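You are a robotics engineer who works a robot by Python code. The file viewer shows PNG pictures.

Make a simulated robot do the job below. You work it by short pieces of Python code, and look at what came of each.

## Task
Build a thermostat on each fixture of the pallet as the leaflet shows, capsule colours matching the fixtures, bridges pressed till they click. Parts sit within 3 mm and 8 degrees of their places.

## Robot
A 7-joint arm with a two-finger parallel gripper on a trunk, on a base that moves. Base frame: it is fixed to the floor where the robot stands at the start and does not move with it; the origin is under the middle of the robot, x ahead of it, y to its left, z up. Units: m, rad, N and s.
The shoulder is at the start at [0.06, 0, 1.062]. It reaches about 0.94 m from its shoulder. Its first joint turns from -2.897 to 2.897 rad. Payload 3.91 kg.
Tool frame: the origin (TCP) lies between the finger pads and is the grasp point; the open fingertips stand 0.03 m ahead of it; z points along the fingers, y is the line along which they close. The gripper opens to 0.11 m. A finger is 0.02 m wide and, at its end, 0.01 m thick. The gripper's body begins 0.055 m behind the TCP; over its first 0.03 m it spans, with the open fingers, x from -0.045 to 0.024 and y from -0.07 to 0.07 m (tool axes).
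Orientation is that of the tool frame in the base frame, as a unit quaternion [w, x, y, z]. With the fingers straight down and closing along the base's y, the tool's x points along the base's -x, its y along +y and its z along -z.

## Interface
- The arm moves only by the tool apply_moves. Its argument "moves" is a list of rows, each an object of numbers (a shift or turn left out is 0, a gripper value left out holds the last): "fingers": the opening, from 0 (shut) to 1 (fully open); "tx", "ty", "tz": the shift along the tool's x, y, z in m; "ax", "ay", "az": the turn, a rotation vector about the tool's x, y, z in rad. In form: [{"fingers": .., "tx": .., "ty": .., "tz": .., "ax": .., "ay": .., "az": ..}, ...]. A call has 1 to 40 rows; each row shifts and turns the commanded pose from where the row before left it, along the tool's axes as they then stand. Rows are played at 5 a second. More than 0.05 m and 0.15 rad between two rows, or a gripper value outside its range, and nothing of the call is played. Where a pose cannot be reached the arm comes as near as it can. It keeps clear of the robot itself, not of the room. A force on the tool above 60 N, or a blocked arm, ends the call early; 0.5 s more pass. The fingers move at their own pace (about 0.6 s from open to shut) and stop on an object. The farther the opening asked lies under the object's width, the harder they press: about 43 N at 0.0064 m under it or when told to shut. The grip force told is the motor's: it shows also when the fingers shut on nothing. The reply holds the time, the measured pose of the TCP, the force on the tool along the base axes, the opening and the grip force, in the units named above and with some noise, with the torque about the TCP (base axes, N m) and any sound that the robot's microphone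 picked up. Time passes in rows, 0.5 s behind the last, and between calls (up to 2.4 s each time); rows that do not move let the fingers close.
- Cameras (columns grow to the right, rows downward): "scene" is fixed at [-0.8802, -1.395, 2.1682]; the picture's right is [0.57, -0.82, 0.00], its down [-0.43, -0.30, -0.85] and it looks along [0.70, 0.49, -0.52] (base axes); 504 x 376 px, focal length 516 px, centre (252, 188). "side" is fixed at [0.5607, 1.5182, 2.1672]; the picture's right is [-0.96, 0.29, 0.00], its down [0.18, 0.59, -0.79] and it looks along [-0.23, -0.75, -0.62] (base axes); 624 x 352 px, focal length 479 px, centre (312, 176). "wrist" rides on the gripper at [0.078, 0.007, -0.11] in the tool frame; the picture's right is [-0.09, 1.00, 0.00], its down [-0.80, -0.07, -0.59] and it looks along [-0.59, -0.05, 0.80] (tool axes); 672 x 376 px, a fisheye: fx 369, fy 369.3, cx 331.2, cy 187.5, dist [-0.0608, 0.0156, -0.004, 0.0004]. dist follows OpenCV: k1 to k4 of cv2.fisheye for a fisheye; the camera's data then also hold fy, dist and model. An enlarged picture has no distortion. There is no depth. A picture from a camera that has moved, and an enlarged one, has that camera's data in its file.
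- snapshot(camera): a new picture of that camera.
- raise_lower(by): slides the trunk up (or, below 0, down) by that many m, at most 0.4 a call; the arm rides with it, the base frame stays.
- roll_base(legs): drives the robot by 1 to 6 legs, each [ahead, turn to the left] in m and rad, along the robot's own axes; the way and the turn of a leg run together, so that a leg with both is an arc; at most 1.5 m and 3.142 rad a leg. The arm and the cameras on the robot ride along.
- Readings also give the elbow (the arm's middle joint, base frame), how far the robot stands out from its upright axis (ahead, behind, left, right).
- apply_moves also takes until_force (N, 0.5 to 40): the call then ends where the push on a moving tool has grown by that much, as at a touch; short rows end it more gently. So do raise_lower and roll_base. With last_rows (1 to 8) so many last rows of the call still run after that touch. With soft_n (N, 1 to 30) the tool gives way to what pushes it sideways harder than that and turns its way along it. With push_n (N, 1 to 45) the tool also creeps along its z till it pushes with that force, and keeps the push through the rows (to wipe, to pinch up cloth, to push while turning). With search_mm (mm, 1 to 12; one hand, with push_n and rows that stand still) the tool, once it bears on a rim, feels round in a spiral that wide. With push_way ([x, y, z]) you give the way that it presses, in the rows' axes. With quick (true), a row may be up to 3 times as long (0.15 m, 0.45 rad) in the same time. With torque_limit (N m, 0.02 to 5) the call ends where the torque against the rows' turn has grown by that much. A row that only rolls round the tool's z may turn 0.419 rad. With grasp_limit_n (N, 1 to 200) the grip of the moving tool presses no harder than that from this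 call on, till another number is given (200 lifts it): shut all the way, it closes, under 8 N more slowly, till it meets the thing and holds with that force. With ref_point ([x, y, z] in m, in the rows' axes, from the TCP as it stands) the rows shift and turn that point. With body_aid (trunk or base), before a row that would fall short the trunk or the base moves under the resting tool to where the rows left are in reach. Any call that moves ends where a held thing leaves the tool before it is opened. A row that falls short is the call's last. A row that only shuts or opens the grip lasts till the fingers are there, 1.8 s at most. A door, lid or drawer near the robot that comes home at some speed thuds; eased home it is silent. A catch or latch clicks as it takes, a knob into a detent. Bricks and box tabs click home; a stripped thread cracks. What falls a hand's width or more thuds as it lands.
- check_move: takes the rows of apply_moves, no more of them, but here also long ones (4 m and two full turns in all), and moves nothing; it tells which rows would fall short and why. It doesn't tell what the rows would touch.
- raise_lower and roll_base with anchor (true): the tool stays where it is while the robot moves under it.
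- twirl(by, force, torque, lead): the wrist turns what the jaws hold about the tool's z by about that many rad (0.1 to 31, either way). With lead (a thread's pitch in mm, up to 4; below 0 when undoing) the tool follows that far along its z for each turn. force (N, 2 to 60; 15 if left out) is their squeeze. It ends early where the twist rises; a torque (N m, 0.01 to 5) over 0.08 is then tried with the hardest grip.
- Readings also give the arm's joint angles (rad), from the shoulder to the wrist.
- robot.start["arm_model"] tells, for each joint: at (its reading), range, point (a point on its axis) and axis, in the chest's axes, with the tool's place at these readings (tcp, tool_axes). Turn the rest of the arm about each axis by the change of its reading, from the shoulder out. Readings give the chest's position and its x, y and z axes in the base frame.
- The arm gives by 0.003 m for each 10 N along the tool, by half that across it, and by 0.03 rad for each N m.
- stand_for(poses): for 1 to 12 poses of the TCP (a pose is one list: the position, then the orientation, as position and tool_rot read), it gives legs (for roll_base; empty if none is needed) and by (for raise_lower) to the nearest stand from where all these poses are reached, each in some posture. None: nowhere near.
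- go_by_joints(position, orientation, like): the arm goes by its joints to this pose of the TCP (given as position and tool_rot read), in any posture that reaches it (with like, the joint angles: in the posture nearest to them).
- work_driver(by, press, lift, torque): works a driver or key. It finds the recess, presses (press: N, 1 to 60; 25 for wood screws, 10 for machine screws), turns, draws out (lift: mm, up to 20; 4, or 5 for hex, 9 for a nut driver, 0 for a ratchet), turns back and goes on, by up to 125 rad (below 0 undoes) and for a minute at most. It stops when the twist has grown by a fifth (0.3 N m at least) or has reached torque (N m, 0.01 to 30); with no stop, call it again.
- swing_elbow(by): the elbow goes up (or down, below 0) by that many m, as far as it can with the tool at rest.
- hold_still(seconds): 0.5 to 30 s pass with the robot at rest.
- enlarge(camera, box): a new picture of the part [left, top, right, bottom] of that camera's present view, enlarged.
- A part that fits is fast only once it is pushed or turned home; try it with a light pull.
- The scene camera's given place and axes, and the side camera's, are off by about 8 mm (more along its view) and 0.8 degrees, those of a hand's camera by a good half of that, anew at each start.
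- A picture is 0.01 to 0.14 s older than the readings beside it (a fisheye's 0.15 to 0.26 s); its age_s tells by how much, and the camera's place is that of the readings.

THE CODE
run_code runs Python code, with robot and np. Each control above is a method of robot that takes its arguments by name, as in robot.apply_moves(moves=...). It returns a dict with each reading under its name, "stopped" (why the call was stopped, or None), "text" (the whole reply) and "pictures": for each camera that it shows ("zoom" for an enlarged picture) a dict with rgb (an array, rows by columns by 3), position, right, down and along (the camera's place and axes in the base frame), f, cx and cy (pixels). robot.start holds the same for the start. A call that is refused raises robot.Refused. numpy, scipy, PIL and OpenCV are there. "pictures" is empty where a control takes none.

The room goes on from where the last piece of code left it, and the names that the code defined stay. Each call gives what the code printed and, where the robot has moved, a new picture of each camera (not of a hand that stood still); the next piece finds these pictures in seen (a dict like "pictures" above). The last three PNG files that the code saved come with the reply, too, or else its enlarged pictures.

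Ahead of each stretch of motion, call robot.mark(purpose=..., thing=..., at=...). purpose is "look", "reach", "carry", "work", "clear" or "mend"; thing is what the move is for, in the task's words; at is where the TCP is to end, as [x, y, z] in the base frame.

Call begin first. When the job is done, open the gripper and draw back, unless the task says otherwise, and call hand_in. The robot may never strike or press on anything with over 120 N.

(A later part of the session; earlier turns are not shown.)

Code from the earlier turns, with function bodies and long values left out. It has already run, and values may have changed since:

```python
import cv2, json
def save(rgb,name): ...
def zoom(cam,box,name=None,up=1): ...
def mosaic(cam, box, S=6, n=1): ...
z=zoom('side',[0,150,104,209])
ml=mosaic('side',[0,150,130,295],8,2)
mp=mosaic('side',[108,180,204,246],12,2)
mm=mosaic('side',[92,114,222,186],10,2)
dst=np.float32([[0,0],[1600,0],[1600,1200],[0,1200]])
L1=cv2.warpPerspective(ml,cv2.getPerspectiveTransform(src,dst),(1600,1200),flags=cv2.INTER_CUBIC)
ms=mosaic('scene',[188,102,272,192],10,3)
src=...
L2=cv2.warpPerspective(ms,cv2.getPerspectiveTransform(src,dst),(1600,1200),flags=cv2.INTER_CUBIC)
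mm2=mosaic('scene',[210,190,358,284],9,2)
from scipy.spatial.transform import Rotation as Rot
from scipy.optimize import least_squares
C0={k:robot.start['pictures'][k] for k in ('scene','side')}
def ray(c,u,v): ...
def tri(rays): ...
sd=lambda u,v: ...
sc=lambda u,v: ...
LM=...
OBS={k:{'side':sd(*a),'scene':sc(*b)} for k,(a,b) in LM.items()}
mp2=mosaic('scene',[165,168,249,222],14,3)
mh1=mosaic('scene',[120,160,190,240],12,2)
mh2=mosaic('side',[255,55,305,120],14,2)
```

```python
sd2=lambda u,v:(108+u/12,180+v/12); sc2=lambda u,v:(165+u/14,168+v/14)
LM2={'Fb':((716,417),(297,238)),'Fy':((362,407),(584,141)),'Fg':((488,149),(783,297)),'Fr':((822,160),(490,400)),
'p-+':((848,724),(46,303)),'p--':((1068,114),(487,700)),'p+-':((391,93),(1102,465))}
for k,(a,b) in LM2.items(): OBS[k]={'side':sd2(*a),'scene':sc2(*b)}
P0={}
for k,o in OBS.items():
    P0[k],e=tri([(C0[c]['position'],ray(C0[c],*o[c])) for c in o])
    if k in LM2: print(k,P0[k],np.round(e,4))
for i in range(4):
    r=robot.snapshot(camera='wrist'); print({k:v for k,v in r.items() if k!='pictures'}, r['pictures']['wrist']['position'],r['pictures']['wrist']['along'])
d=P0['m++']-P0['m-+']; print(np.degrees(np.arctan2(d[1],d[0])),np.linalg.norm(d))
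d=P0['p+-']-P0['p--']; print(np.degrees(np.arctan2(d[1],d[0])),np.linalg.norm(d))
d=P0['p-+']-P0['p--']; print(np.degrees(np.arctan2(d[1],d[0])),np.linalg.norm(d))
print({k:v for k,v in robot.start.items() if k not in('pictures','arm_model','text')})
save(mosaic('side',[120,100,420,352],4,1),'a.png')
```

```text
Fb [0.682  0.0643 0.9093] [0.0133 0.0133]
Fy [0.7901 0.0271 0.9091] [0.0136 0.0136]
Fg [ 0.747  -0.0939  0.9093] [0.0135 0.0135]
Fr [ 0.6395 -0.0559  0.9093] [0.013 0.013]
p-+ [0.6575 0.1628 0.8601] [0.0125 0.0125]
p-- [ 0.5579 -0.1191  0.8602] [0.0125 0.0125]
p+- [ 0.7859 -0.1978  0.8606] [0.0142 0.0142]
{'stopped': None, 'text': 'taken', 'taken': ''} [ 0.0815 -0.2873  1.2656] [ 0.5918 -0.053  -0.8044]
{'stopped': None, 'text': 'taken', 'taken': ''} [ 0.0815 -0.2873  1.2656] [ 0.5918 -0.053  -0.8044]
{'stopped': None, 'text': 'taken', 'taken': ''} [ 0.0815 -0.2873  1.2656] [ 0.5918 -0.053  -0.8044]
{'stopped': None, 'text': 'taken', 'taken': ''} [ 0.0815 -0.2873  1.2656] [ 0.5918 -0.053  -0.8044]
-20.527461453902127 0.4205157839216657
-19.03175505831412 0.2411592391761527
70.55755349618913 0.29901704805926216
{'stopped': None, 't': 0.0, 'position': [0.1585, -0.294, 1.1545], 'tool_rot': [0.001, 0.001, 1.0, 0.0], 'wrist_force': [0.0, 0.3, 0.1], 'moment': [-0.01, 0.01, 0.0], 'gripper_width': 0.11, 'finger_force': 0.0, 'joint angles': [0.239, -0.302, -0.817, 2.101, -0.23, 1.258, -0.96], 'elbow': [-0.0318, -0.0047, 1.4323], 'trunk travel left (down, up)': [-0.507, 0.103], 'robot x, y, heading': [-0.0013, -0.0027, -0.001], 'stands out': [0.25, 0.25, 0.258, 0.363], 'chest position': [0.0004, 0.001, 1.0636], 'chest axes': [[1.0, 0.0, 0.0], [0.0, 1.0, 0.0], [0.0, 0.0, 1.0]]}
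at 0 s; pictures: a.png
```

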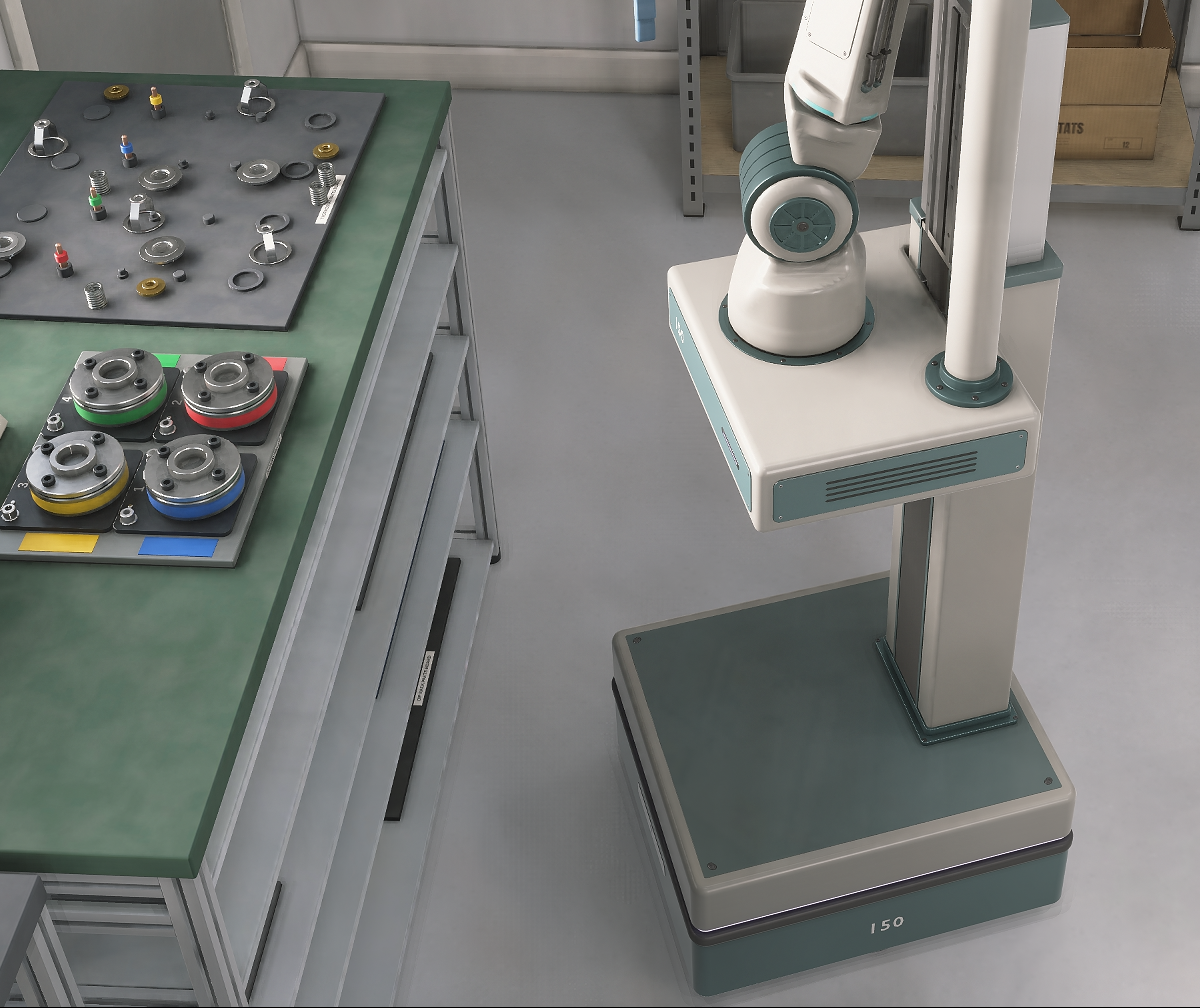

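```python
def Rq(q): return Rot.from_quat([q[1],q[2],q[3],q[0]]).as_matrix()
def qR(R):
    q=Rot.from_matrix(R).as_quat(); return [q[3],q[0],q[1],q[2]]
def camR(c):
    M=np.stack([c['right'],c['down'],c['along']],1); U,_,Vt=np.linalg.svd(M); return U@Vt
def adj(c,x):
    R=Rot.from_rotvec(x[3:6]).as_matrix()@camR(c)
    d=dict(c); d.update(position=c['position']+x[:3],right=R[:,0],down=R[:,1],along=R[:,2]); return d
def proj(c,P):
    D=np.asarray(P)-c['position']; a=D@c['along']
    return np.stack([c['cx']+c['f']*(D@c['right'])/a,c['cy']+c['f']*(D@c['down'])/a],-1)
def onz(c,u,v,z):
    d=ray(c,u,v); return c['position']+d*(z-c['position'][2])/d[2]
T0=np.array(robot.start['position'])
KN=[('scene',(120+305/12,160+750/12),T0+[-.01,.055,-.03]),('scene',(120+355/12,160+722/12),T0+[.01,.055,-.03]),
('scene',(120+612/12,160+888/12),T0+[-.01,-.065,-.03]),('scene',(120+661/12,160+863/12),T0+[.01,-.065,-.03]),
('side',(255+250/14,55+593/14),T0+[.01,-.055,-.03]),('side',(255+308/14,55+586/14),T0+[-.01,-.055,-.03]),
('side',(255+340/14,55+779/14),T0+[.01,.065,-.03]),('side',(255+403/14,55+771/14),T0+[-.01,.065,-.03])]
names=list(OBS)
groups=[['m++','m-+','m--'],['red','green','blue','yellow'],['B1','B2','B3','B4'],['S1','S2','S3','S4'],['P1','P2','P3','P4'],['R1','R2','R3','R4'],['Fb','Fy','Fg','Fr'],['p-+','p--','p+-']]
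def res(x):
    cs={'scene':adj(C0['scene'],x[:6]),'side':adj(C0['side'],x[6:12])}; P=dict(zip(names,x[12:].reshape(-1,3)))
    r=[x[0:3]/.008,x[3:6]/.01,x[6:9]/.008,x[9:12]/.01]
    for k in names:
        for c in cs: r.append((proj(cs[c],P[k])-OBS[k][c])/.12)
    for c,uv,p in KN: r.append((proj(cs[c],p)-uv)/.3)
    for g in groups:
        zz=np.array([P[k][2] for k in g]); r.append((zz-zz.mean())/.0003)
    return np.concatenate(r)
s=least_squares(res,np.r_[np.zeros(12),np.concatenate([P0[k] for k in names])]); print(s.x[:12],np.sqrt(np.mean(s.fun**2)))
C1={'scene':adj(C0['scene'],s.x[:6]),'side':adj(C0['side'],s.x[6:12])}; P1=dict(zip(names,s.x[12:].reshape(-1,3)))
for k in names: print(k,P1[k])
zb=P1['m++'][2]-.006
e1=onz(C1['side'],120+449/4,100+82/4,zb); e2=onz(C1['side'],120+193/4,100+858/4,zb); print(e1,e2,np.degrees(np.arctan2(*(e2-e1)[[1,0]])))
```

```text
[ 0.0025 -0.0069  0.0052 -0.0001 -0.0064 -0.0036  0.0015 -0.0056 -0.008  -0.0021  0.0016 -0.0016] 0.43099435967931043
m++ [ 0.9721 -0.3393  0.8651]
m-+ [ 0.5799 -0.189   0.8651]
m-- [ 0.4098 -0.6357  0.8651]
red [ 0.8055 -0.3545  0.9082]
green [ 0.7664 -0.4576  0.9081]
blue [ 0.7271 -0.5603  0.9082]
yellow [ 0.6878 -0.6629  0.9081]
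B1 [ 0.8989 -0.3476  0.8787]
B2 [ 0.7154 -0.2919  0.8789]
B3 [ 0.4981 -0.5104  0.8789]
B4 [ 0.7363 -0.725   0.8789]
S1 [ 0.8704 -0.413   0.8847]
S2 [ 0.6986 -0.3511  0.8846]
S3 [ 0.693  -0.5009  0.8847]
S4 [ 0.5807 -0.4787  0.8847]
P1 [ 0.7736 -0.2864  0.8913]
P2 [ 0.7618 -0.5117  0.8913]
P3 [ 0.5183 -0.4136  0.8912]
P4 [ 0.5042 -0.4493  0.8914]
R1 [ 0.5837 -0.3264  0.9028]
R2 [ 0.7179 -0.431   0.9027]
R3 [ 0.8215 -0.6278  0.9027]
R4 [ 0.5696 -0.6488  0.9025]
Fb [0.6889 0.0576 0.9167]
Fy [0.7965 0.0194 0.9166]
Fg [ 0.7531 -0.1015  0.9166]
Fr [ 0.6462 -0.0626  0.9166]
p-+ [0.6646 0.1565 0.8678]
p-- [ 0.5647 -0.1254  0.8676]
p+- [ 0.7919 -0.2059  0.8679]
[ 0.3259 -0.6498  0.8591] [0.7252 0.4759 0.8591] 70.47046889411487
at 0 s; pictures: none, as the robot has not moved
```

```python
HB=np.radians(-19.53); U=np.array([np.cos(HB),np.sin(HB),0]); W=np.array([-np.sin(HB),np.cos(HB),0])
def Rdown(yaw): return Rot.from_euler('z',yaw).as_matrix()@np.diag([-1.,1,-1])
poses=[list(np.r_[P1[k][:2],z])+qR(Rdown(HB)) for k,z in [('R3',.9),('R3',1.0),('B4',.9),('B4',1.0),('B1',.9),('B1',1.),('S1',.9),('Fy',.95),('Fy',1.06),('Fb',.95),('P4',.9),('R4',.9)]]
print(robot.stand_for(poses=[[float(a) for a in p] for p in poses]))
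AM=robot.start['arm_model']
def fk(q):
    R=np.eye(3);t=np.zeros(3)
    for i in range(7):
        a=np.array(AM['axis'][i]);a=a/np.linalg.norm(a);p=np.array(AM['point'][i])
        Ri=Rot.from_rotvec(a*(q[i]-AM['at'][i])).as_matrix()
        t=t+R@(p-Ri@p);R=R@Ri
    return R@np.array(AM['tcp'])+t,R@np.array(AM['tool_axes']).T
for e in (0.035,0.2,0.4,0.6,0.8,1.0):
    q=np.array(AM['at']);q[3]=e;p,R=fk(q);print(e,np.linalg.norm(p-R[:,2]*.205-[.06,0,0]))
for k in names: print(k,round(P1[k]@U,3),round(P1[k]@W,3), round(np.hypot(P1[k]@U-.30,P1[k]@W+.15),3))
```

```text
{'stopped': None, 'text': 'legs: [[0.0, -1.107], [0.3354, 0.0], [0.0, 0.845]]\nby: 0.1', 'legs': [[0.0, -1.107], [0.3354, 0.0], [0.0, 0.845]], 'by': 0.1, 'pictures': {}}
0.035 0.7311607403965624
0.2 0.7338611100209963
0.4 0.7304535894797676
0.6 0.7197600118458488
0.8 0.701887788397355
1.0 0.6770165153054727
m++ 1.03 0.005 0.746
m-+ 0.61 0.016 0.351
m-- 0.599 -0.462 0.432
red 0.878 -0.065 0.584
green 0.875 -0.175 0.576
blue 0.873 -0.285 0.588
yellow 0.87 -0.395 0.62
B1 0.963 -0.027 0.675
B2 0.772 -0.036 0.485
B3 0.64 -0.315 0.378
B4 0.936 -0.437 0.698
S1 0.958 -0.098 0.66
S2 0.776 -0.097 0.479
S3 0.821 -0.24 0.528
S4 0.707 -0.257 0.421
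P1 0.825 -0.011 0.543
P2 0.889 -0.228 0.594
P3 0.627 -0.217 0.333
P4 0.625 -0.255 0.342
R1 0.659 -0.112 0.361
R2 0.821 -0.166 0.521
R3 0.984 -0.317 0.704
R4 0.754 -0.421 0.529
Fb 0.63 0.285 0.546
Fy 0.744 0.285 0.621
Fg 0.744 0.156 0.539
Fr 0.63 0.157 0.451
p-+ 0.574 0.37 0.587
p-- 0.574 0.071 0.352
p+- 0.815 0.071 0.56
at 0 s; pictures: scene, wrist, side
```

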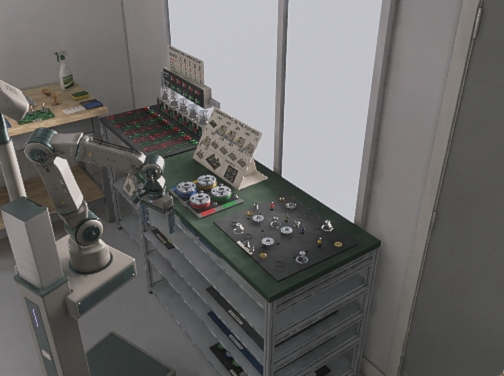

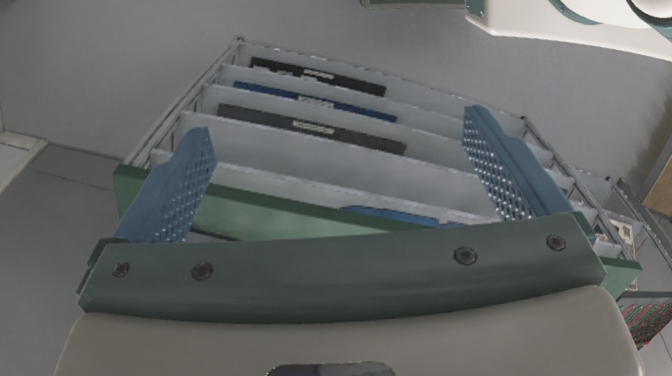

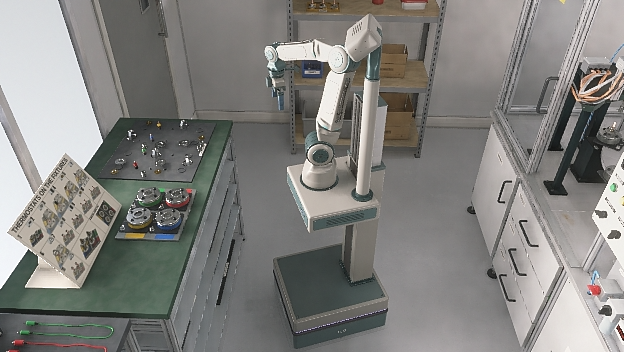

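```python
LOG=[]
def show(r):
    LOG.append(r)
    print({k:r[k] for k in ('stopped','t','position','tool_rot','wrist_force','moment','gripper_width','finger_force') if k in r})
    extra={k:v for k,v in r.items() if k not in ('stopped','t','position','tool_rot','wrist_force','moment','gripper_width','finger_force','text','pictures','joint angles','elbow','trunk travel left (down, up)','robot x, y, heading','stands out','chest position','chest axes')}
    if extra: print('   ',extra)
robot.mark(purpose='reach',thing='stand at the bench for the thermostat parts',at=[float(a) for a in 0.398*U-0.474*W+[0,0,1.225]])
r=robot.roll_base(legs=[[0,-1.628],[0.3217,1.287]]); print(r['text'])
r=robot.raise_lower(by=0.07); print(r['text'])
```

```text
t: 7.6
position: [0.1967, -0.5844, 1.1564]
tool_rot: [-0.001, 0.188, 0.982, 0.0]
wrist_force: [0.7, 0.8, -0.4]
moment: [-0.01, -0.03, -0.01]
gripper_width: 0.11
finger_force: 0.1
joint angles: [0.239, -0.302, -0.817, 2.103, -0.23, 1.257, -0.96]
elbow: [0.1241, -0.2481, 1.4301]
trunk travel left (down, up): [-0.507, 0.103]
robot x, y, heading: [0.156, -0.2566, -0.374]
stands out: [0.257, 0.25, 0.258, 0.363]
chest position: [0.1589, -0.2538, 1.0629]
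chest axes: [[0.9298, -0.3681, 0.0001], [0.3681, 0.9298, 0.0], [-0.0001, 0.0, 1.0]]
cut short: leg 2
t: 9.0
position: [0.1973, -0.5832, 1.2245]
tool_rot: [-0.001, 0.188, 0.982, 0.0]
wrist_force: [0.5, -0.1, -0.5]
moment: [0.01, 0.0, -0.03]
gripper_width: 0.11
finger_force: 0.1
joint angles: [0.239, -0.302, -0.817, 2.105, -0.23, 1.255, -0.96]
elbow: [0.1266, -0.2476, 1.5027]
trunk travel left (down, up): [-0.577, 0.033]
robot x, y, heading: [0.156, -0.2566, -0.374]
stands out: [0.257, 0.25, 0.258, 0.363]
chest position: [0.1582, -0.2547, 1.1336]
chest axes: [[0.9298, -0.3681, 0.0], [0.3681, 0.9298, 0.0], [0.0, 0.0001, 1.0]]
at 9 s; pictures: scene, wrist, side
```

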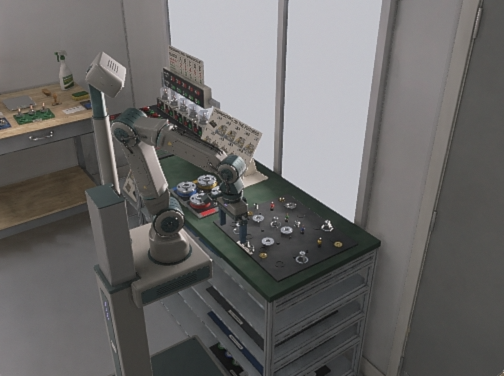

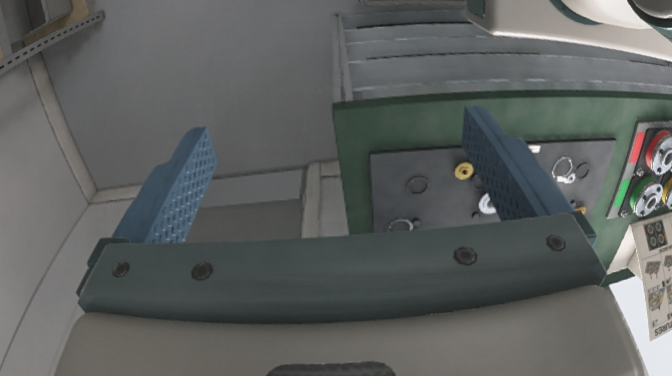

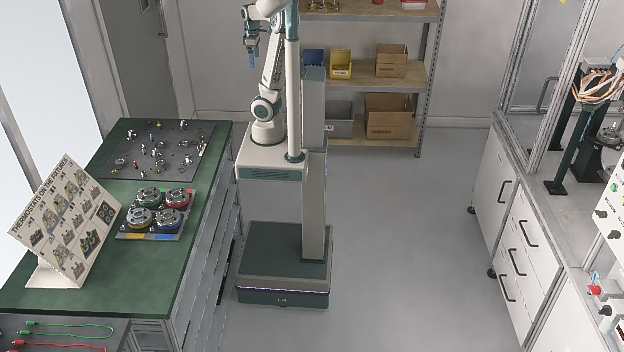

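```python
print(r['stopped'])
def wcam():
    return robot.snapshot(camera='wrist')['pictures']['wrist']
w0=robot.start['pictures']['wrist']; w1=wcam()
for w,rr in ((w0,robot.start),(w1,r),(seen['wrist'],r)):
    R=Rq(rr['tool_rot']); print(R.T@(w['position']-rr['position']), R.T@w['right'],R.T@w['along'], w['position'],w['age_s'])
ch=np.array(r['chest axes']).T
print(fk(r['joint angles']), ch.T@(np.array(r['position'])-r['chest position']))
for w,rr in ((w0,robot.start),(w1,r)):
    ch=np.array(rr['chest axes']).T; print(ch.T@(w['position']-rr['chest position']), ch.T@w['along'], ch.T@w['right'])
save(mosaic('side',[190,110,300,330],5,1),'a.png')
z=zoom('wrist',[280,60,392,123]); print({a:b for a,b in z.items() if a!='rgb'})
z=zoom('wrist',[150,100,262,163],'b.png'); print({a:b for a,b in z.items() if a!='rgb'})
```

```text
None
[ 0.0768  0.0065 -0.1113] [-0.0869  0.9962  0.0004] [-0.5903 -0.0518  0.8056] [ 0.0815 -0.2873  1.2656] 0.248
[ 0.077   0.0053 -0.1098] [-0.0858  0.9963 -0.001 ] [-0.5939 -0.0503  0.803 ] [ 0.1279 -0.5499  1.3344] 0.223
[ 0.077   0.0053 -0.1098] [-0.0858  0.9963 -0.001 ] [-0.5939 -0.0503  0.803 ] [ 0.1279 -0.5499  1.3344] 0.223
(array([ 0.1579, -0.2926,  0.0917]), array([[-1.    ,  0.0002,  0.0001],
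       [ 0.0002,  1.    ,  0.0003],
       [-0.0001,  0.0003, -1.    ]])) [ 0.1573 -0.291   0.0909]
[ 0.0811 -0.2883  0.202 ] [ 0.5918 -0.053  -0.8044] [ 0.0889  0.996  -0.0002]
[ 0.0805 -0.2856  0.2008] [ 0.5923 -0.0514 -0.8041] [0.0871 0.9962 0.0006]
{'position': array([ 0.1279, -0.5499,  1.3344]), 'right': array([0.4477, 0.8942, 0.0005]), 'down': array([ 0.7189, -0.3602,  0.5945]), 'along': array([ 0.5318, -0.2658, -0.8041]), 'f': 2086.1, 'cx': 306.5, 'cy': 903.0, 'age_s': 0.223}
{'position': array([ 0.1279, -0.5499,  1.3344]), 'right': array([0.4477, 0.8942, 0.0005]), 'down': array([ 0.7189, -0.3602,  0.5945]), 'along': array([ 0.5318, -0.2658, -0.8041]), 'f': 1827.6, 'cx': 1019.7, 'cy': 643.7, 'age_s': 0.223}
at 9 s; pictures: a.png, b.png
```

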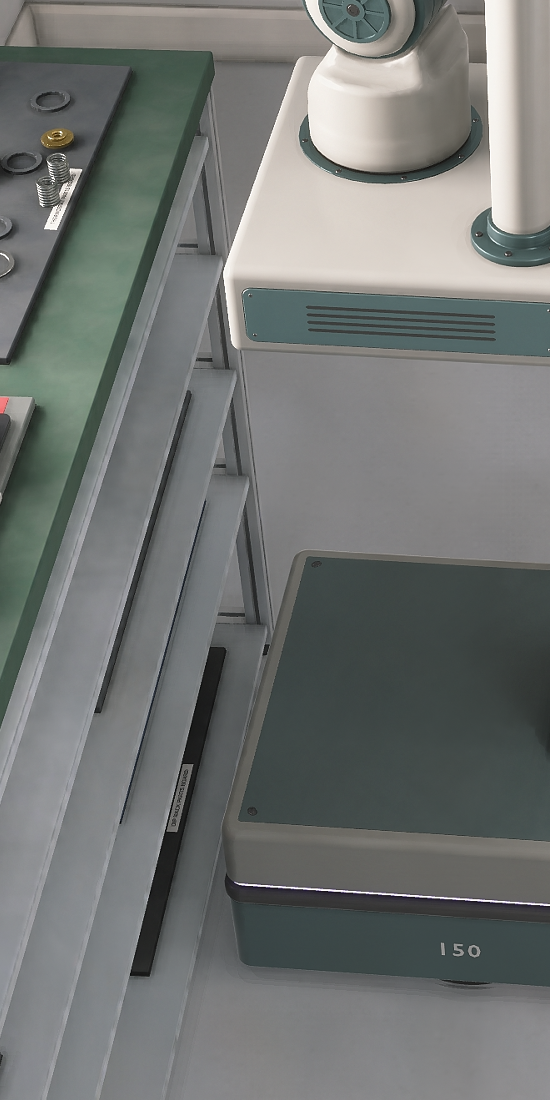

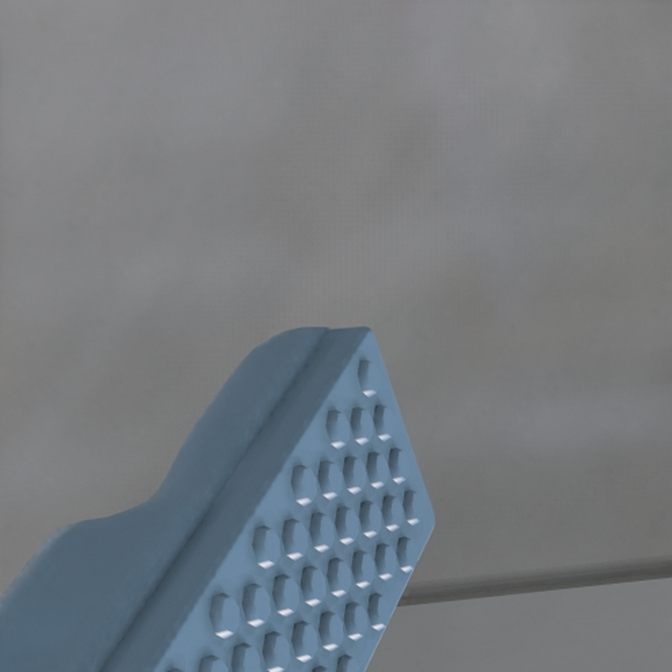

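```python
from scipy.spatial.transform import Slerp
MR=np.array(AM['tool_axes']).T.T@camR(w0)   # camera axes in tool frame (nominal)
Mp=np.array([.078,.007,-.11])
def tool_from_cam(w):
    R=camR(w)@MR.T; return w['position']-R@Mp,R
CMD={'p':None,'R':None,'g':1.0}
p,R=tool_from_cam(w1); CMD['p']=(p+np.array(r['position']))/2; CMD['R']=R
print(CMD)
def B(u,w,z): return u*U+w*W+np.array([0,0,z])
def uw(p): return np.array([p@U,p@W,p[2]])
def rows_to(poses,p=None,R=None):
    p=CMD['p'] if p is None else p; R=CMD['R'] if R is None else R; rows=[]
    for (p2,R2,g) in poses:
        t=R.T@(p2-p); a=Rot.from_matrix(R.T@R2).as_rotvec()
        row=dict(tx=float(t[0]),ty=float(t[1]),tz=float(t[2]),ax=float(a[0]),ay=float(a[1]),az=float(a[2]))
        if g is not None: row['fingers']=float(g)
        rows.append(row); p,R=p2,R2
    return rows
def plan(pts,R2=None,g=None,vmax=.045,blend=.03,vend=.012,v0=.015,acc=.015,gat=0.0):
    # polyline with rounded corners, speed ramps; turn and fingers on the way
    P=[CMD['p']]+[np.array(a,float) for a in pts]; R1=CMD['R']; R2=R1 if R2 is None else R2
    D=[P[0]]
    for i in range(1,len(P)-1):
        a,b,c=P[i-1],P[i],P[i+1]; l1=np.linalg.norm(b-a); l2=np.linalg.norm(c-b)
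        if l1<1e-6 or l2<1e-6: continue
        s1=b+(a-b)/l1*min(blend,l1*(.5 if i>1 else .7)); s2=b+(c-b)/l2*min(blend,l2*(.5 if i<len(P)-2 else .7))
        for t in np.linspace(0,1,12): D.append((1-t)**2*s1+2*t*(1-t)*b+t*t*s2)
    D.append(P[-1]); D=np.array(D); S=np.r_[0,np.cumsum(np.linalg.norm(np.diff(D,axis=0),axis=1))]; L=S[-1]
    ang=Rot.from_matrix(R1.T@R2).magnitude()
    n=1
    while True:
        v=np.minimum(np.minimum(v0+acc*np.arange(n),vend+acc*np.arange(n)[::-1]),vmax)
        if v.sum()>=L and ang*v.max()/v.sum()<.14: break
        n+=1
    f=np.cumsum(v)/v.sum(); sl=Slerp([0,1],Rot.from_matrix([R1,R2]))
    return [(np.array([np.interp(x*L,S,D[:,k]) for k in range(3)]),sl(min(x,1)).as_matrix(),g if x>=gat else None) for x in f]
HIST=[]
def run(poses,quiet=False,**kw):
    r=robot.apply_moves(moves=rows_to(poses),**kw)
    CMD['p'],CMD['R']=poses[-1][0].copy(),poses[-1][1].copy()
    for a in poses:
        if a[2] is not None: CMD['g']=a[2]
    report(r,quiet); return r
def report(r,quiet=False):
    w=r['pictures'].get('wrist') or wcam(); p,R=tool_from_cam(w)
    HIST.append(dict(cmd=CMD['p'].copy(),cmdR=CMD['R'].copy(),pos=np.array(r['position']),rot=r['tool_rot'],cp=p,cR=R,q=r['joint angles'],t=r['t']))
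    std=('t:','position','tool_rot','wrist_force','moment','gripper_width','finger_force','joint angles','elbow','trunk travel','robot x','stands out','chest')
    ex=[l for l in r['text'].split('\n') if not l.startswith(std)]
    if not quiet or ex or r['stopped']:
        print('t',r['t'],'cmd',uw(CMD['p']),'read-cmd mm',np.round(uw(np.array(r['position'])-CMD['p'])*1e3,1),'cam-cmd',np.round(uw(p-CMD['p'])*1e3,1),'rot mrad',np.round(uw(Rot.from_matrix(R@CMD['R'].T).as_rotvec())*1e3,1))
        print('   F',np.round(uw(np.array(r['wrist_force'])),1),'M',r['moment'],'w',r['gripper_width'],'gf',r['finger_force'],'q',r['joint angles'],'stop',r['stopped'],ex)
def mark(purpose,thing,at): robot.mark(purpose=purpose,thing=thing,at=[float(a) for a in at])
RD=Rdown(HB)
pl=plan([B(.65,-.25,1.09)],RD)
print(robot.check_move(moves=rows_to(pl+[(B(.776,-.097,.9),RD,None),(B(.63,.285,1.0),RD,None),(B(.984,-.317,.98),RD,None),(B(.984,-.317,.9),RD,None),(B(.627,-.217,.9),RD,None)]))['text'])
mark('reach','seat for the blue fixture',B(.776,-.097,.905))
r=run(pl)
```

```text
{'p': array([ 0.1977, -0.5841,  1.2245]), 'R': array([[-0.9305,  0.3664,  0.0008],
       [ 0.3664,  0.9305,  0.0004],
       [-0.0006,  0.0006, -1.    ]]), 'g': 1.0}
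every row is in reach
t 11.7 cmd [ 0.65 -0.25  1.09] read-cmd mm [0.1 0.8 1.2] cam-cmd [ 0.5 -0.2  0.8] rot mrad [ 3.3  3.6 -5.5]
   F [0.4 0.7 0.2] M [0.0, 0.0, 0.0] w 0.11 gf 0.1 q [-0.089, 0.113, -0.239, 2.208, 0.04, 0.826, -0.206] stop None ["joints allow a turn about the tool's z of: [3.316, -2.793]"]
at 12 s; pictures: scene, wrist, side
```

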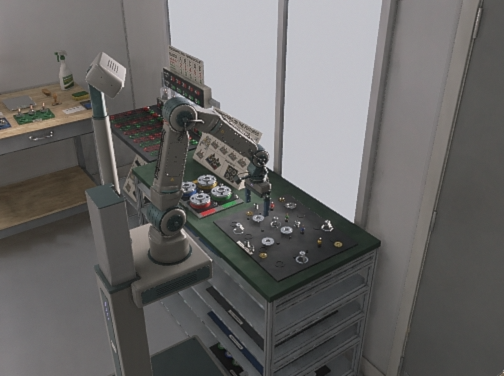

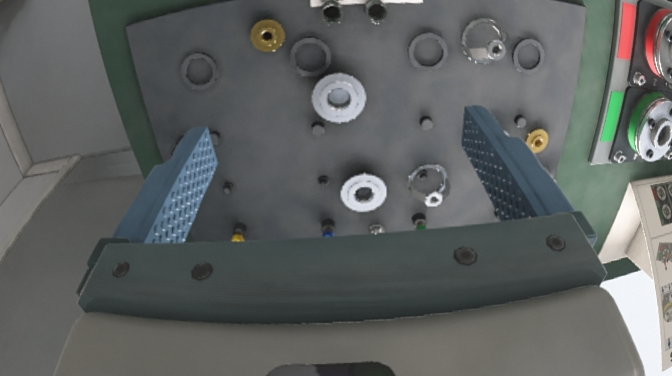

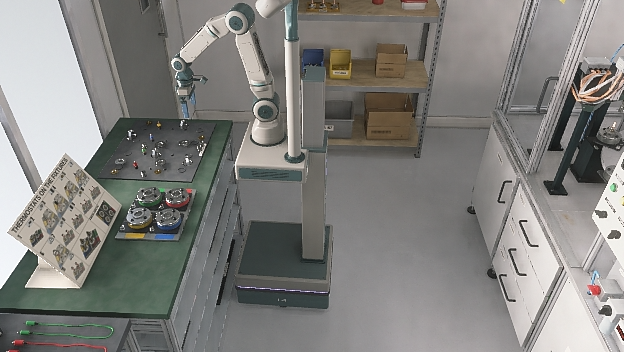

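```python
for i in range(2):
    r=robot.hold_still(seconds=0.5); report(r)
def fish(w,P):
    D=np.atleast_2d(P)-w['position']; x=D@w['right'];y=D@w['down'];z=D@w['along']
    rr=np.hypot(x,y); th=np.arctan2(rr,z); k=w['dist']; td=th*(1+k[0]*th**2+k[1]*th**4+k[2]*th**6+k[3]*th**8)
    return np.stack([w['cx']+w['f']*td*x/rr,w['cy']+w['fy']*td*y/rr],-1)
def zat(P,half=40,name=None,up=1,w=None):
    w=w or wcam(); u,v=fish(w,P)[0]
    return zoom('wrist',[max(0,u-half),max(0,v-half),min(672,u+half),min(376,v+half)],name,up)
z=zat(P1['S4'],45,'a.png');print(z['f'],z['rgb'].shape)
z=zat(P1['R1']-[0,0,.02],40,'b.png');print(z['f'],z['rgb'].shape)
z=zat(P1['R2']-[0,0,.02],40,'c.png');print(z['f'],z['rgb'].shape)
```

```text
t 12.2 cmd [ 0.65 -0.25  1.09] read-cmd mm [-0.1  1.   1. ] cam-cmd [ 0.4 -0.   0.6] rot mrad [ 4.   2.7 -5.4]
   F [-0.3 -0.   0.4] M [-0.01, 0.0, 0.02] w 0.11 gf 0.1 q [-0.089, 0.113, -0.239, 2.21, 0.04, 0.824, -0.206] stop None ['mean force: [0.17, -0.11, -0.03]']
t 12.7 cmd [ 0.65 -0.25  1.09] read-cmd mm [-0.1  0.9  1. ] cam-cmd [ 0.3 -0.   0.7] rot mrad [ 3.9  2.7 -5.3]
   F [0.8 0.8 0.2] M [0.02, 0.01, -0.02] w 0.11 gf 0.0 q [-0.089, 0.113, -0.239, 2.21, 0.04, 0.824, -0.206] stop None ['mean force: [0.19, 0.07, 0.07]']
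2506.8 (672, 672, 3)
2054.8 (672, 672, 3)
2506.8 (672, 672, 3)
at 13 s; pictures: scene, wrist, side, a.png, b.png, c.png
```

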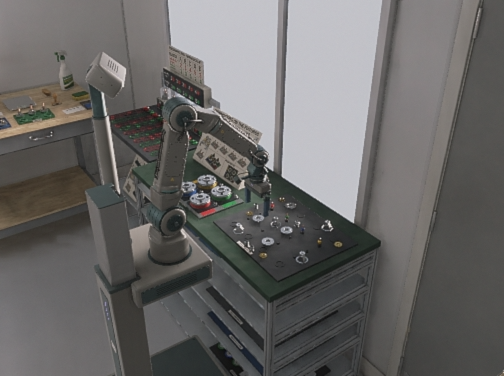

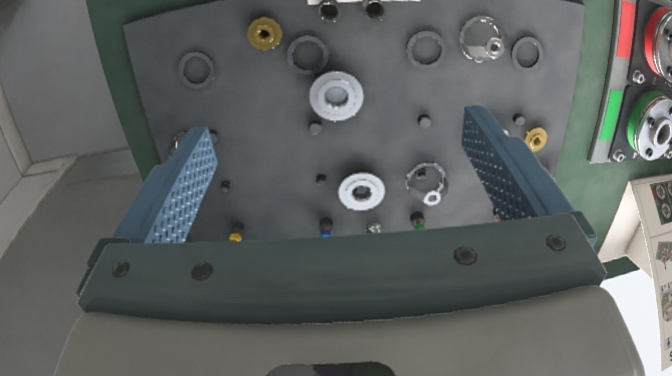

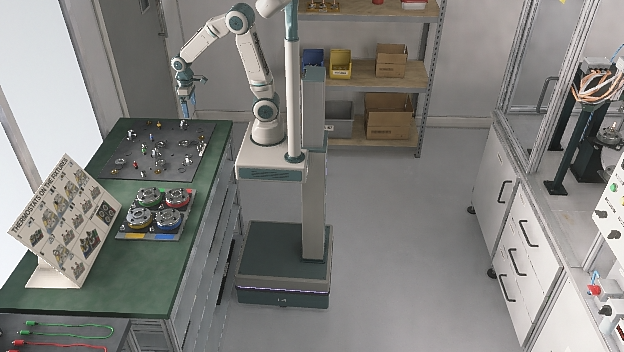

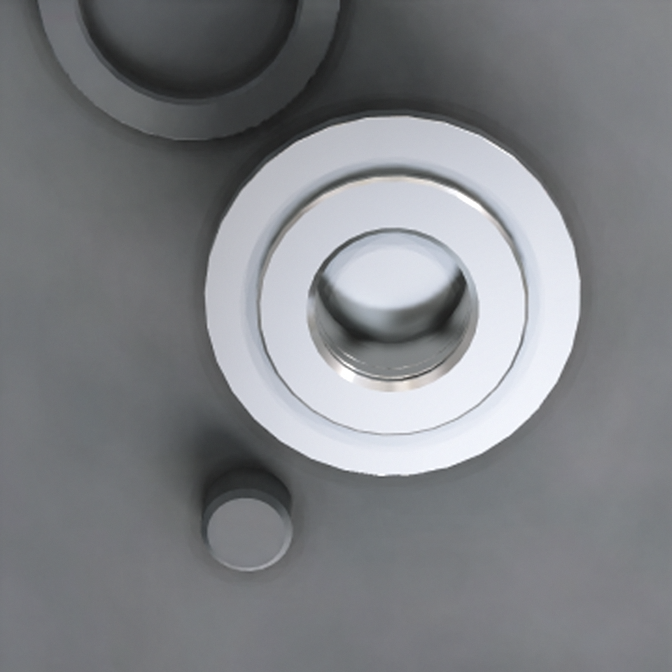

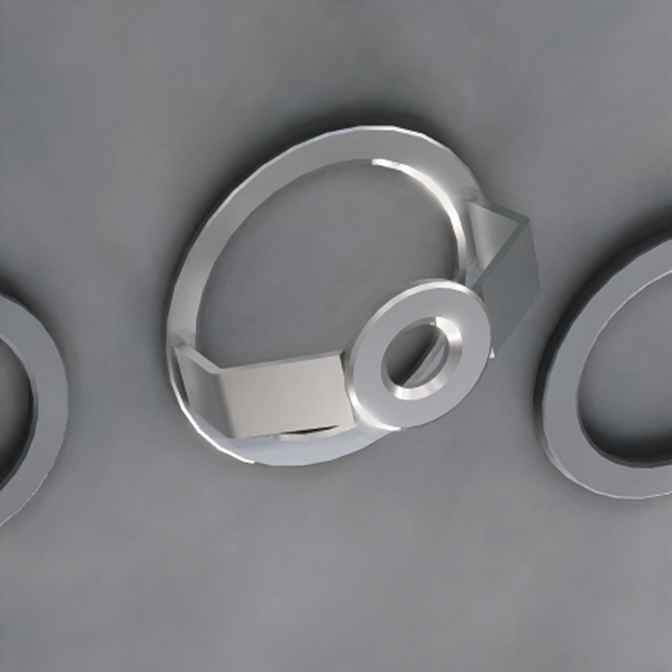

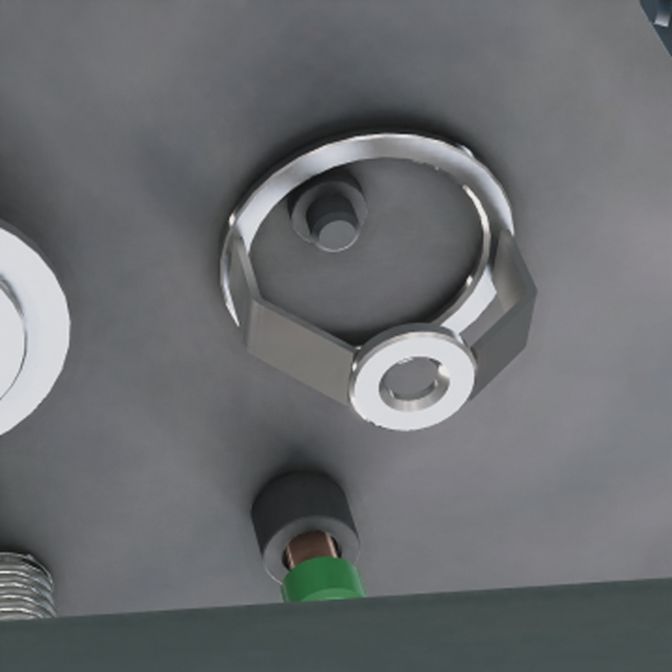

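```python
from scipy.ndimage import map_coordinates, gaussian_filter
sdz=lambda u,v,z:onz(C1['side'],*sd(u,v),z)
ZM=0.8651
P1.update(D1=sdz(895,557,ZM+.003),D2=sdz(961,413,ZM+.003),D3=sdz(1023,283,ZM+.003),D4=sdz(1081,159,ZM+.003),
 G1=sdz(729,543,ZM+.007),G2=sdz(802,401,ZM+.007),G3=sdz(868,270,ZM+.007),G4=sdz(932,146,ZM+.007))
VIEWS=[]
def grab(names,rad=.034,P=None):
    P=P or P1; w=wcam(); V={'w':w,'z':{},'pos':HIST[-1]['pos'] if HIST else None}
    for k in names:
        uv=fish(w,P[k])[0]; d=np.linalg.norm(P[k]-w['position'])
        if not(10<uv[0]<662 and 5<uv[1]<240): continue
        h=max(30,369*rad/d); V['z'][k]=zat(P[k],h,w=w)
    VIEWS.append(V); return V
def rect(z,c,half=.032,n=400):
    s=((np.arange(n)+.5)/n*2-1)*half; a,b=np.meshgrid(s,s)
    P=np.asarray(c)-a[...,None]*W-b[...,None]*U
    uv=(proj(z,P)-.5).astype(np.float32)
    return cv2.remap(z['rgb'],uv[...,0],uv[...,1],cv2.INTER_CUBIC)
def sheet(ims,cols,name,labels=None):
    h=max(i.shape[0] for i in ims);w_=max(i.shape[1] for i in ims);rows=-(-len(ims)//cols)
    S=np.zeros((rows*h,cols*w_,3),np.uint8)
    for j,i in enumerate(ims):
        S[j//cols*h:j//cols*h+i.shape[0],j%cols*w_:j%cols*w_+i.shape[1]]=i
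        if labels: cv2.putText(S,str(labels[j]),(j%cols*w_+4,j//cols*h+18),0,.6,(0,255,255),1,cv2.LINE_AA)
    save(S,name)
V=grab([k for k in P1 if k[0] not in 'mp'])
ks=list(V['z']); print(ks)
sheet([rect(V['z'][k],P1[k],.032,320) for k in ks],5,'a.png',ks)
def fzoom(cam,P,half=None):
    uv=proj(C1[cam],P); hw,hh={'scene':(42,31.33),'side':(52,29.33)}[cam]
    z=zoom(cam,[uv[0]-hw,uv[1]-hh,uv[0]+hw,uv[1]+hh]); z2=dict(z); z2.update({k:C1[cam][k] for k in('position','right','down','along')}); return z2
def crop(z,P,h=50,up=4):
    uv=proj(z,P); M=np.float32([[up,0,h*up-.5-up*(uv[0]-.5)],[0,up,h*up-.5-up*(uv[1]-.5)]])
    return cv2.warpAffine(z['rgb'],M,(int(2*h*up),int(2*h*up)),flags=cv2.INTER_CUBIC)
ks=['S2','B2','P1','red','R4']
sheet([crop(fzoom(c,P1[k]),P1[k]-[0,0,(P1[k][2]-ZM)/2],40,4) for c in('scene','side') for k in ks],5,'b.png')
```

```text
['red', 'B2', 'B3', 'S2', 'S3', 'S4', 'P1', 'P3', 'P4', 'R1', 'R2', 'R4', 'Fg', 'D1', 'D2', 'D3', 'D4', 'G1', 'G2', 'G3', 'G4']
at 13 s; pictures: a.png, b.png
```

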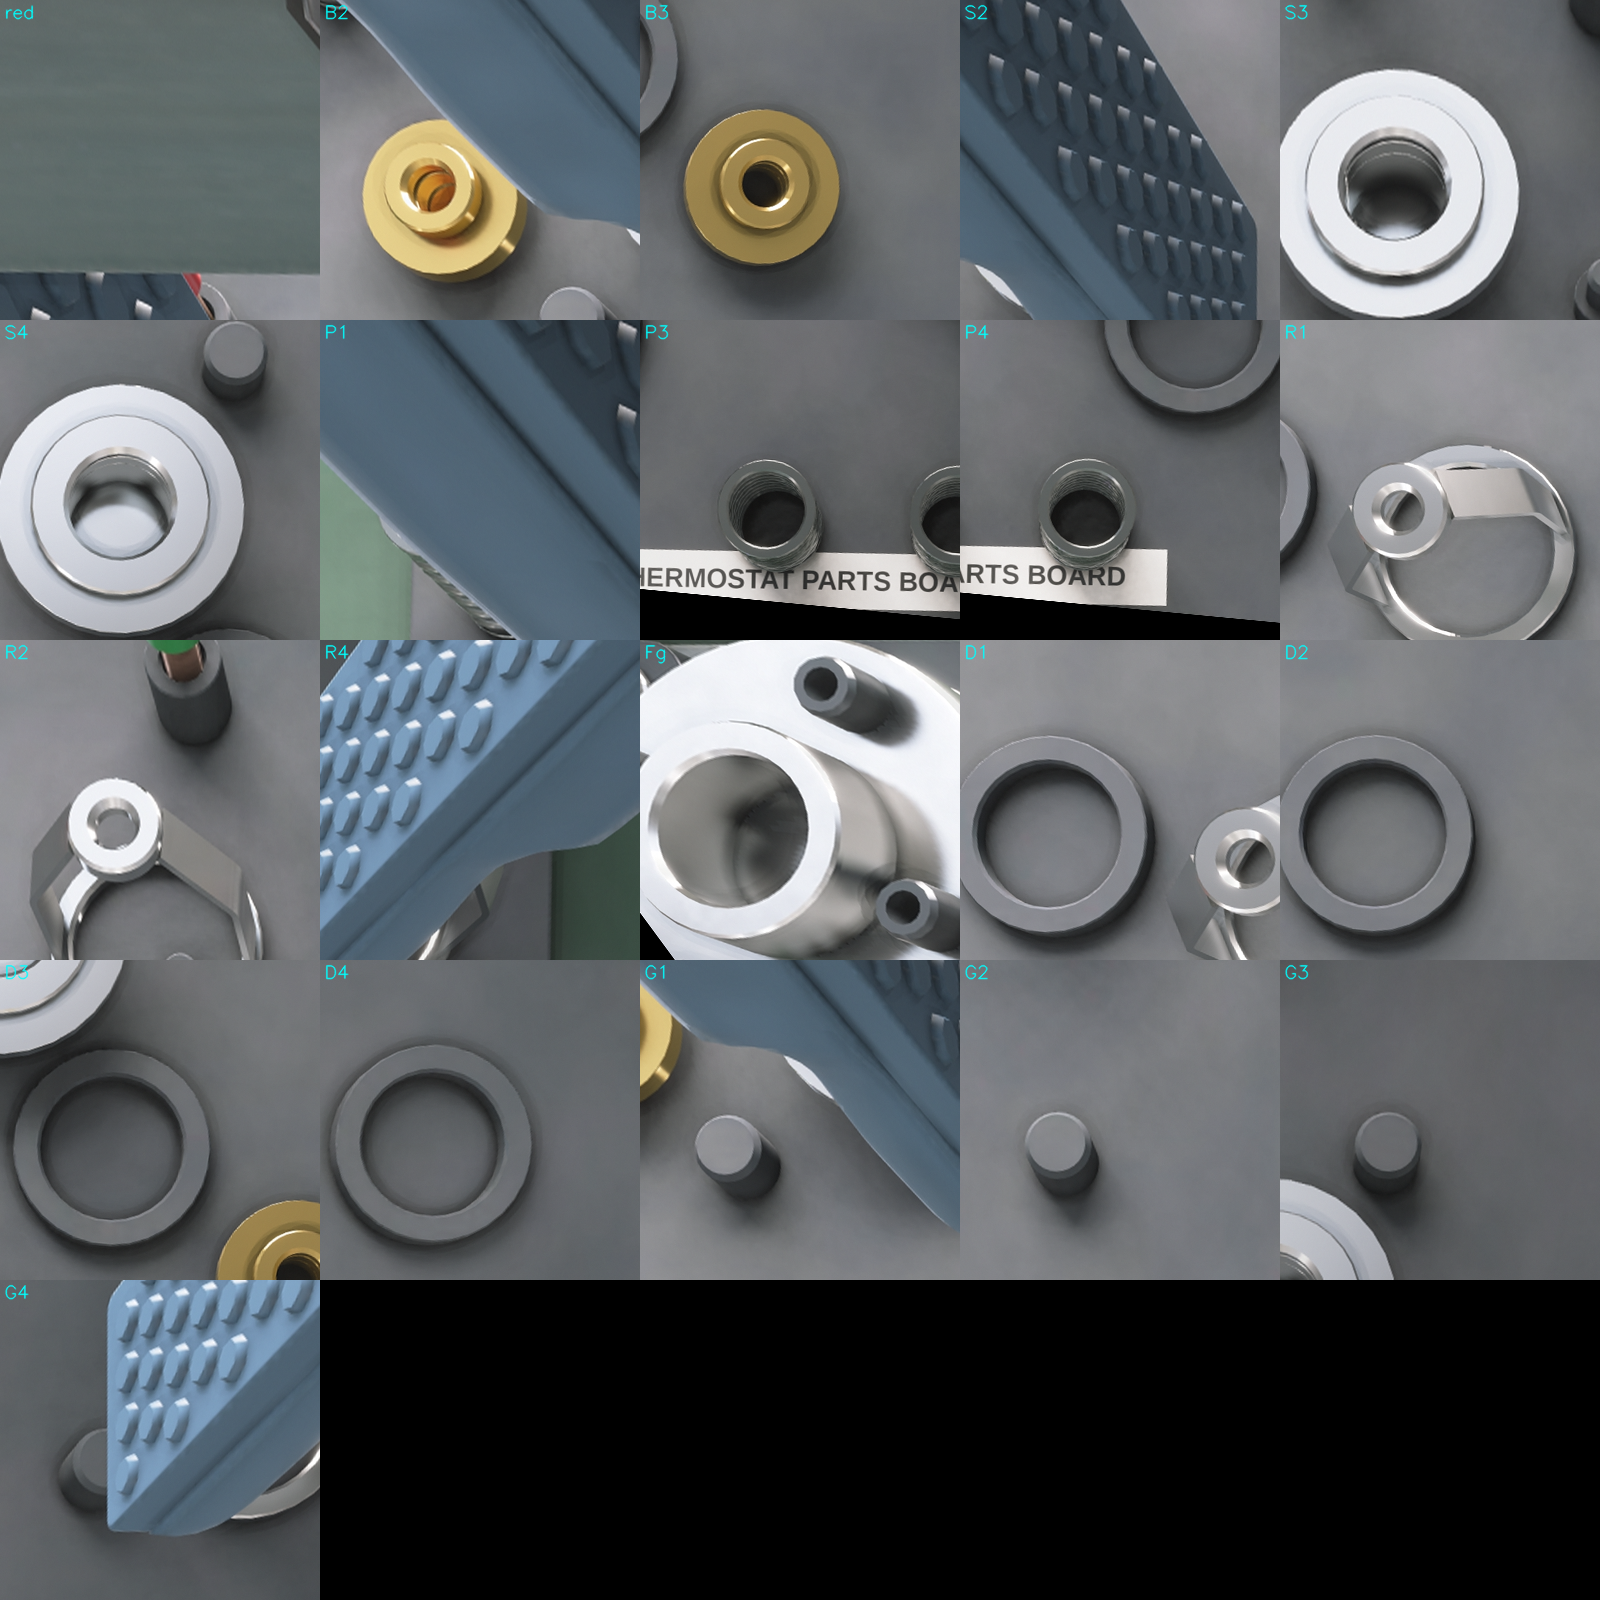

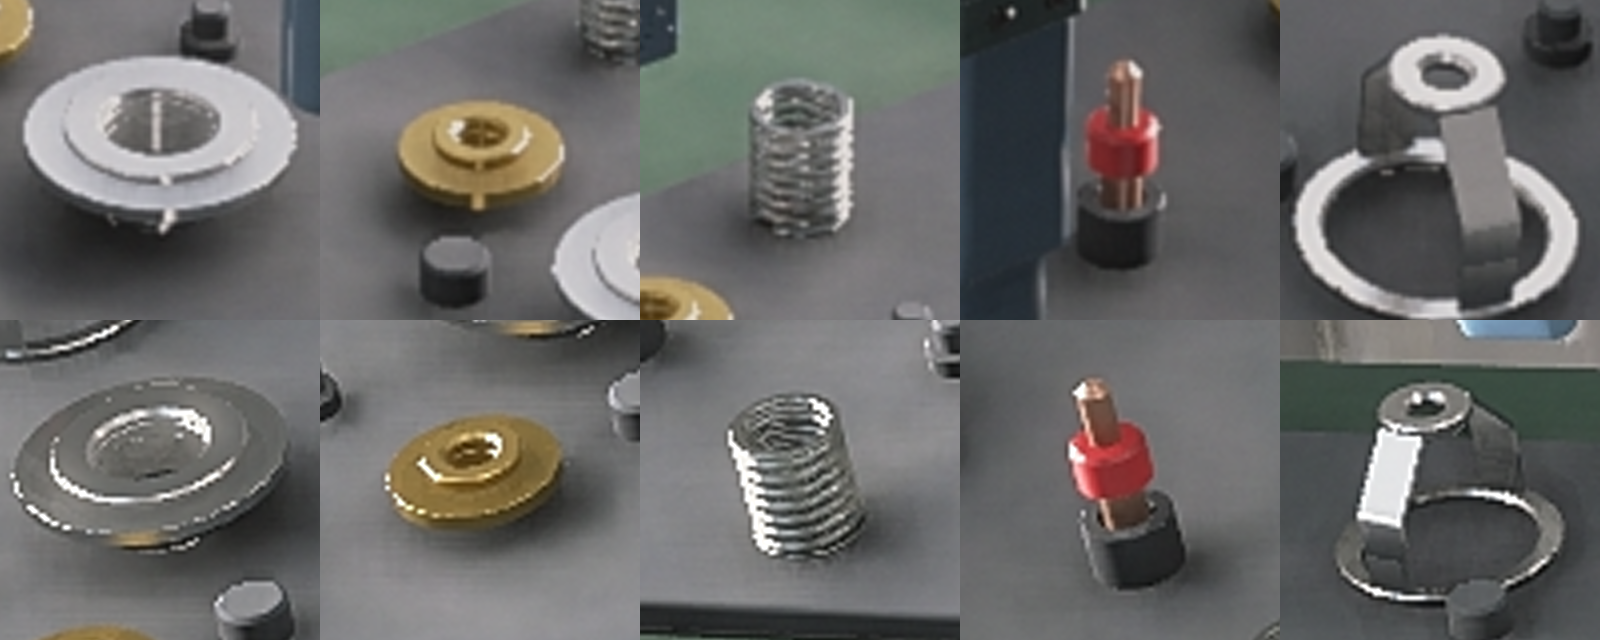

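```python
def toolcam(z,w=None):
    # camera of picture z expressed in tool frame (nominal mount)
    d=dict(z); d.update(position=Mp.copy(),right=MR[:,0],down=MR[:,1],along=MR[:,2]); return d
FZ={}
for nm,box in (('L',[135,115,235,215]),('R',[445,95,545,195])):
    z=toolcam(zoom('wrist',box)); FZ[nm]=z
    im=cv2.resize(z['rgb'],None,fx=1.5,fy=1.5,interpolation=cv2.INTER_CUBIC); s=-1 if nm=='L' else 1
    for x in(-.01,.01):
        uv=proj(z,[x,s*.055,.03]); print(nm,x,uv*1.5); cv2.circle(im,tuple(int(a*1.5) for a in uv),3,(255,0,0),-1)
    save(im,'a.png' if nm=='L' else 'b.png')
```

```text
L -0.01 [853.7116 567.3492]
L 0.01 [748.6766 254.5319]
R -0.01 [ 61.9715 608.5378]
R 0.01 [103.1798 298.26  ]
at 13 s; pictures: a.png, b.png
```

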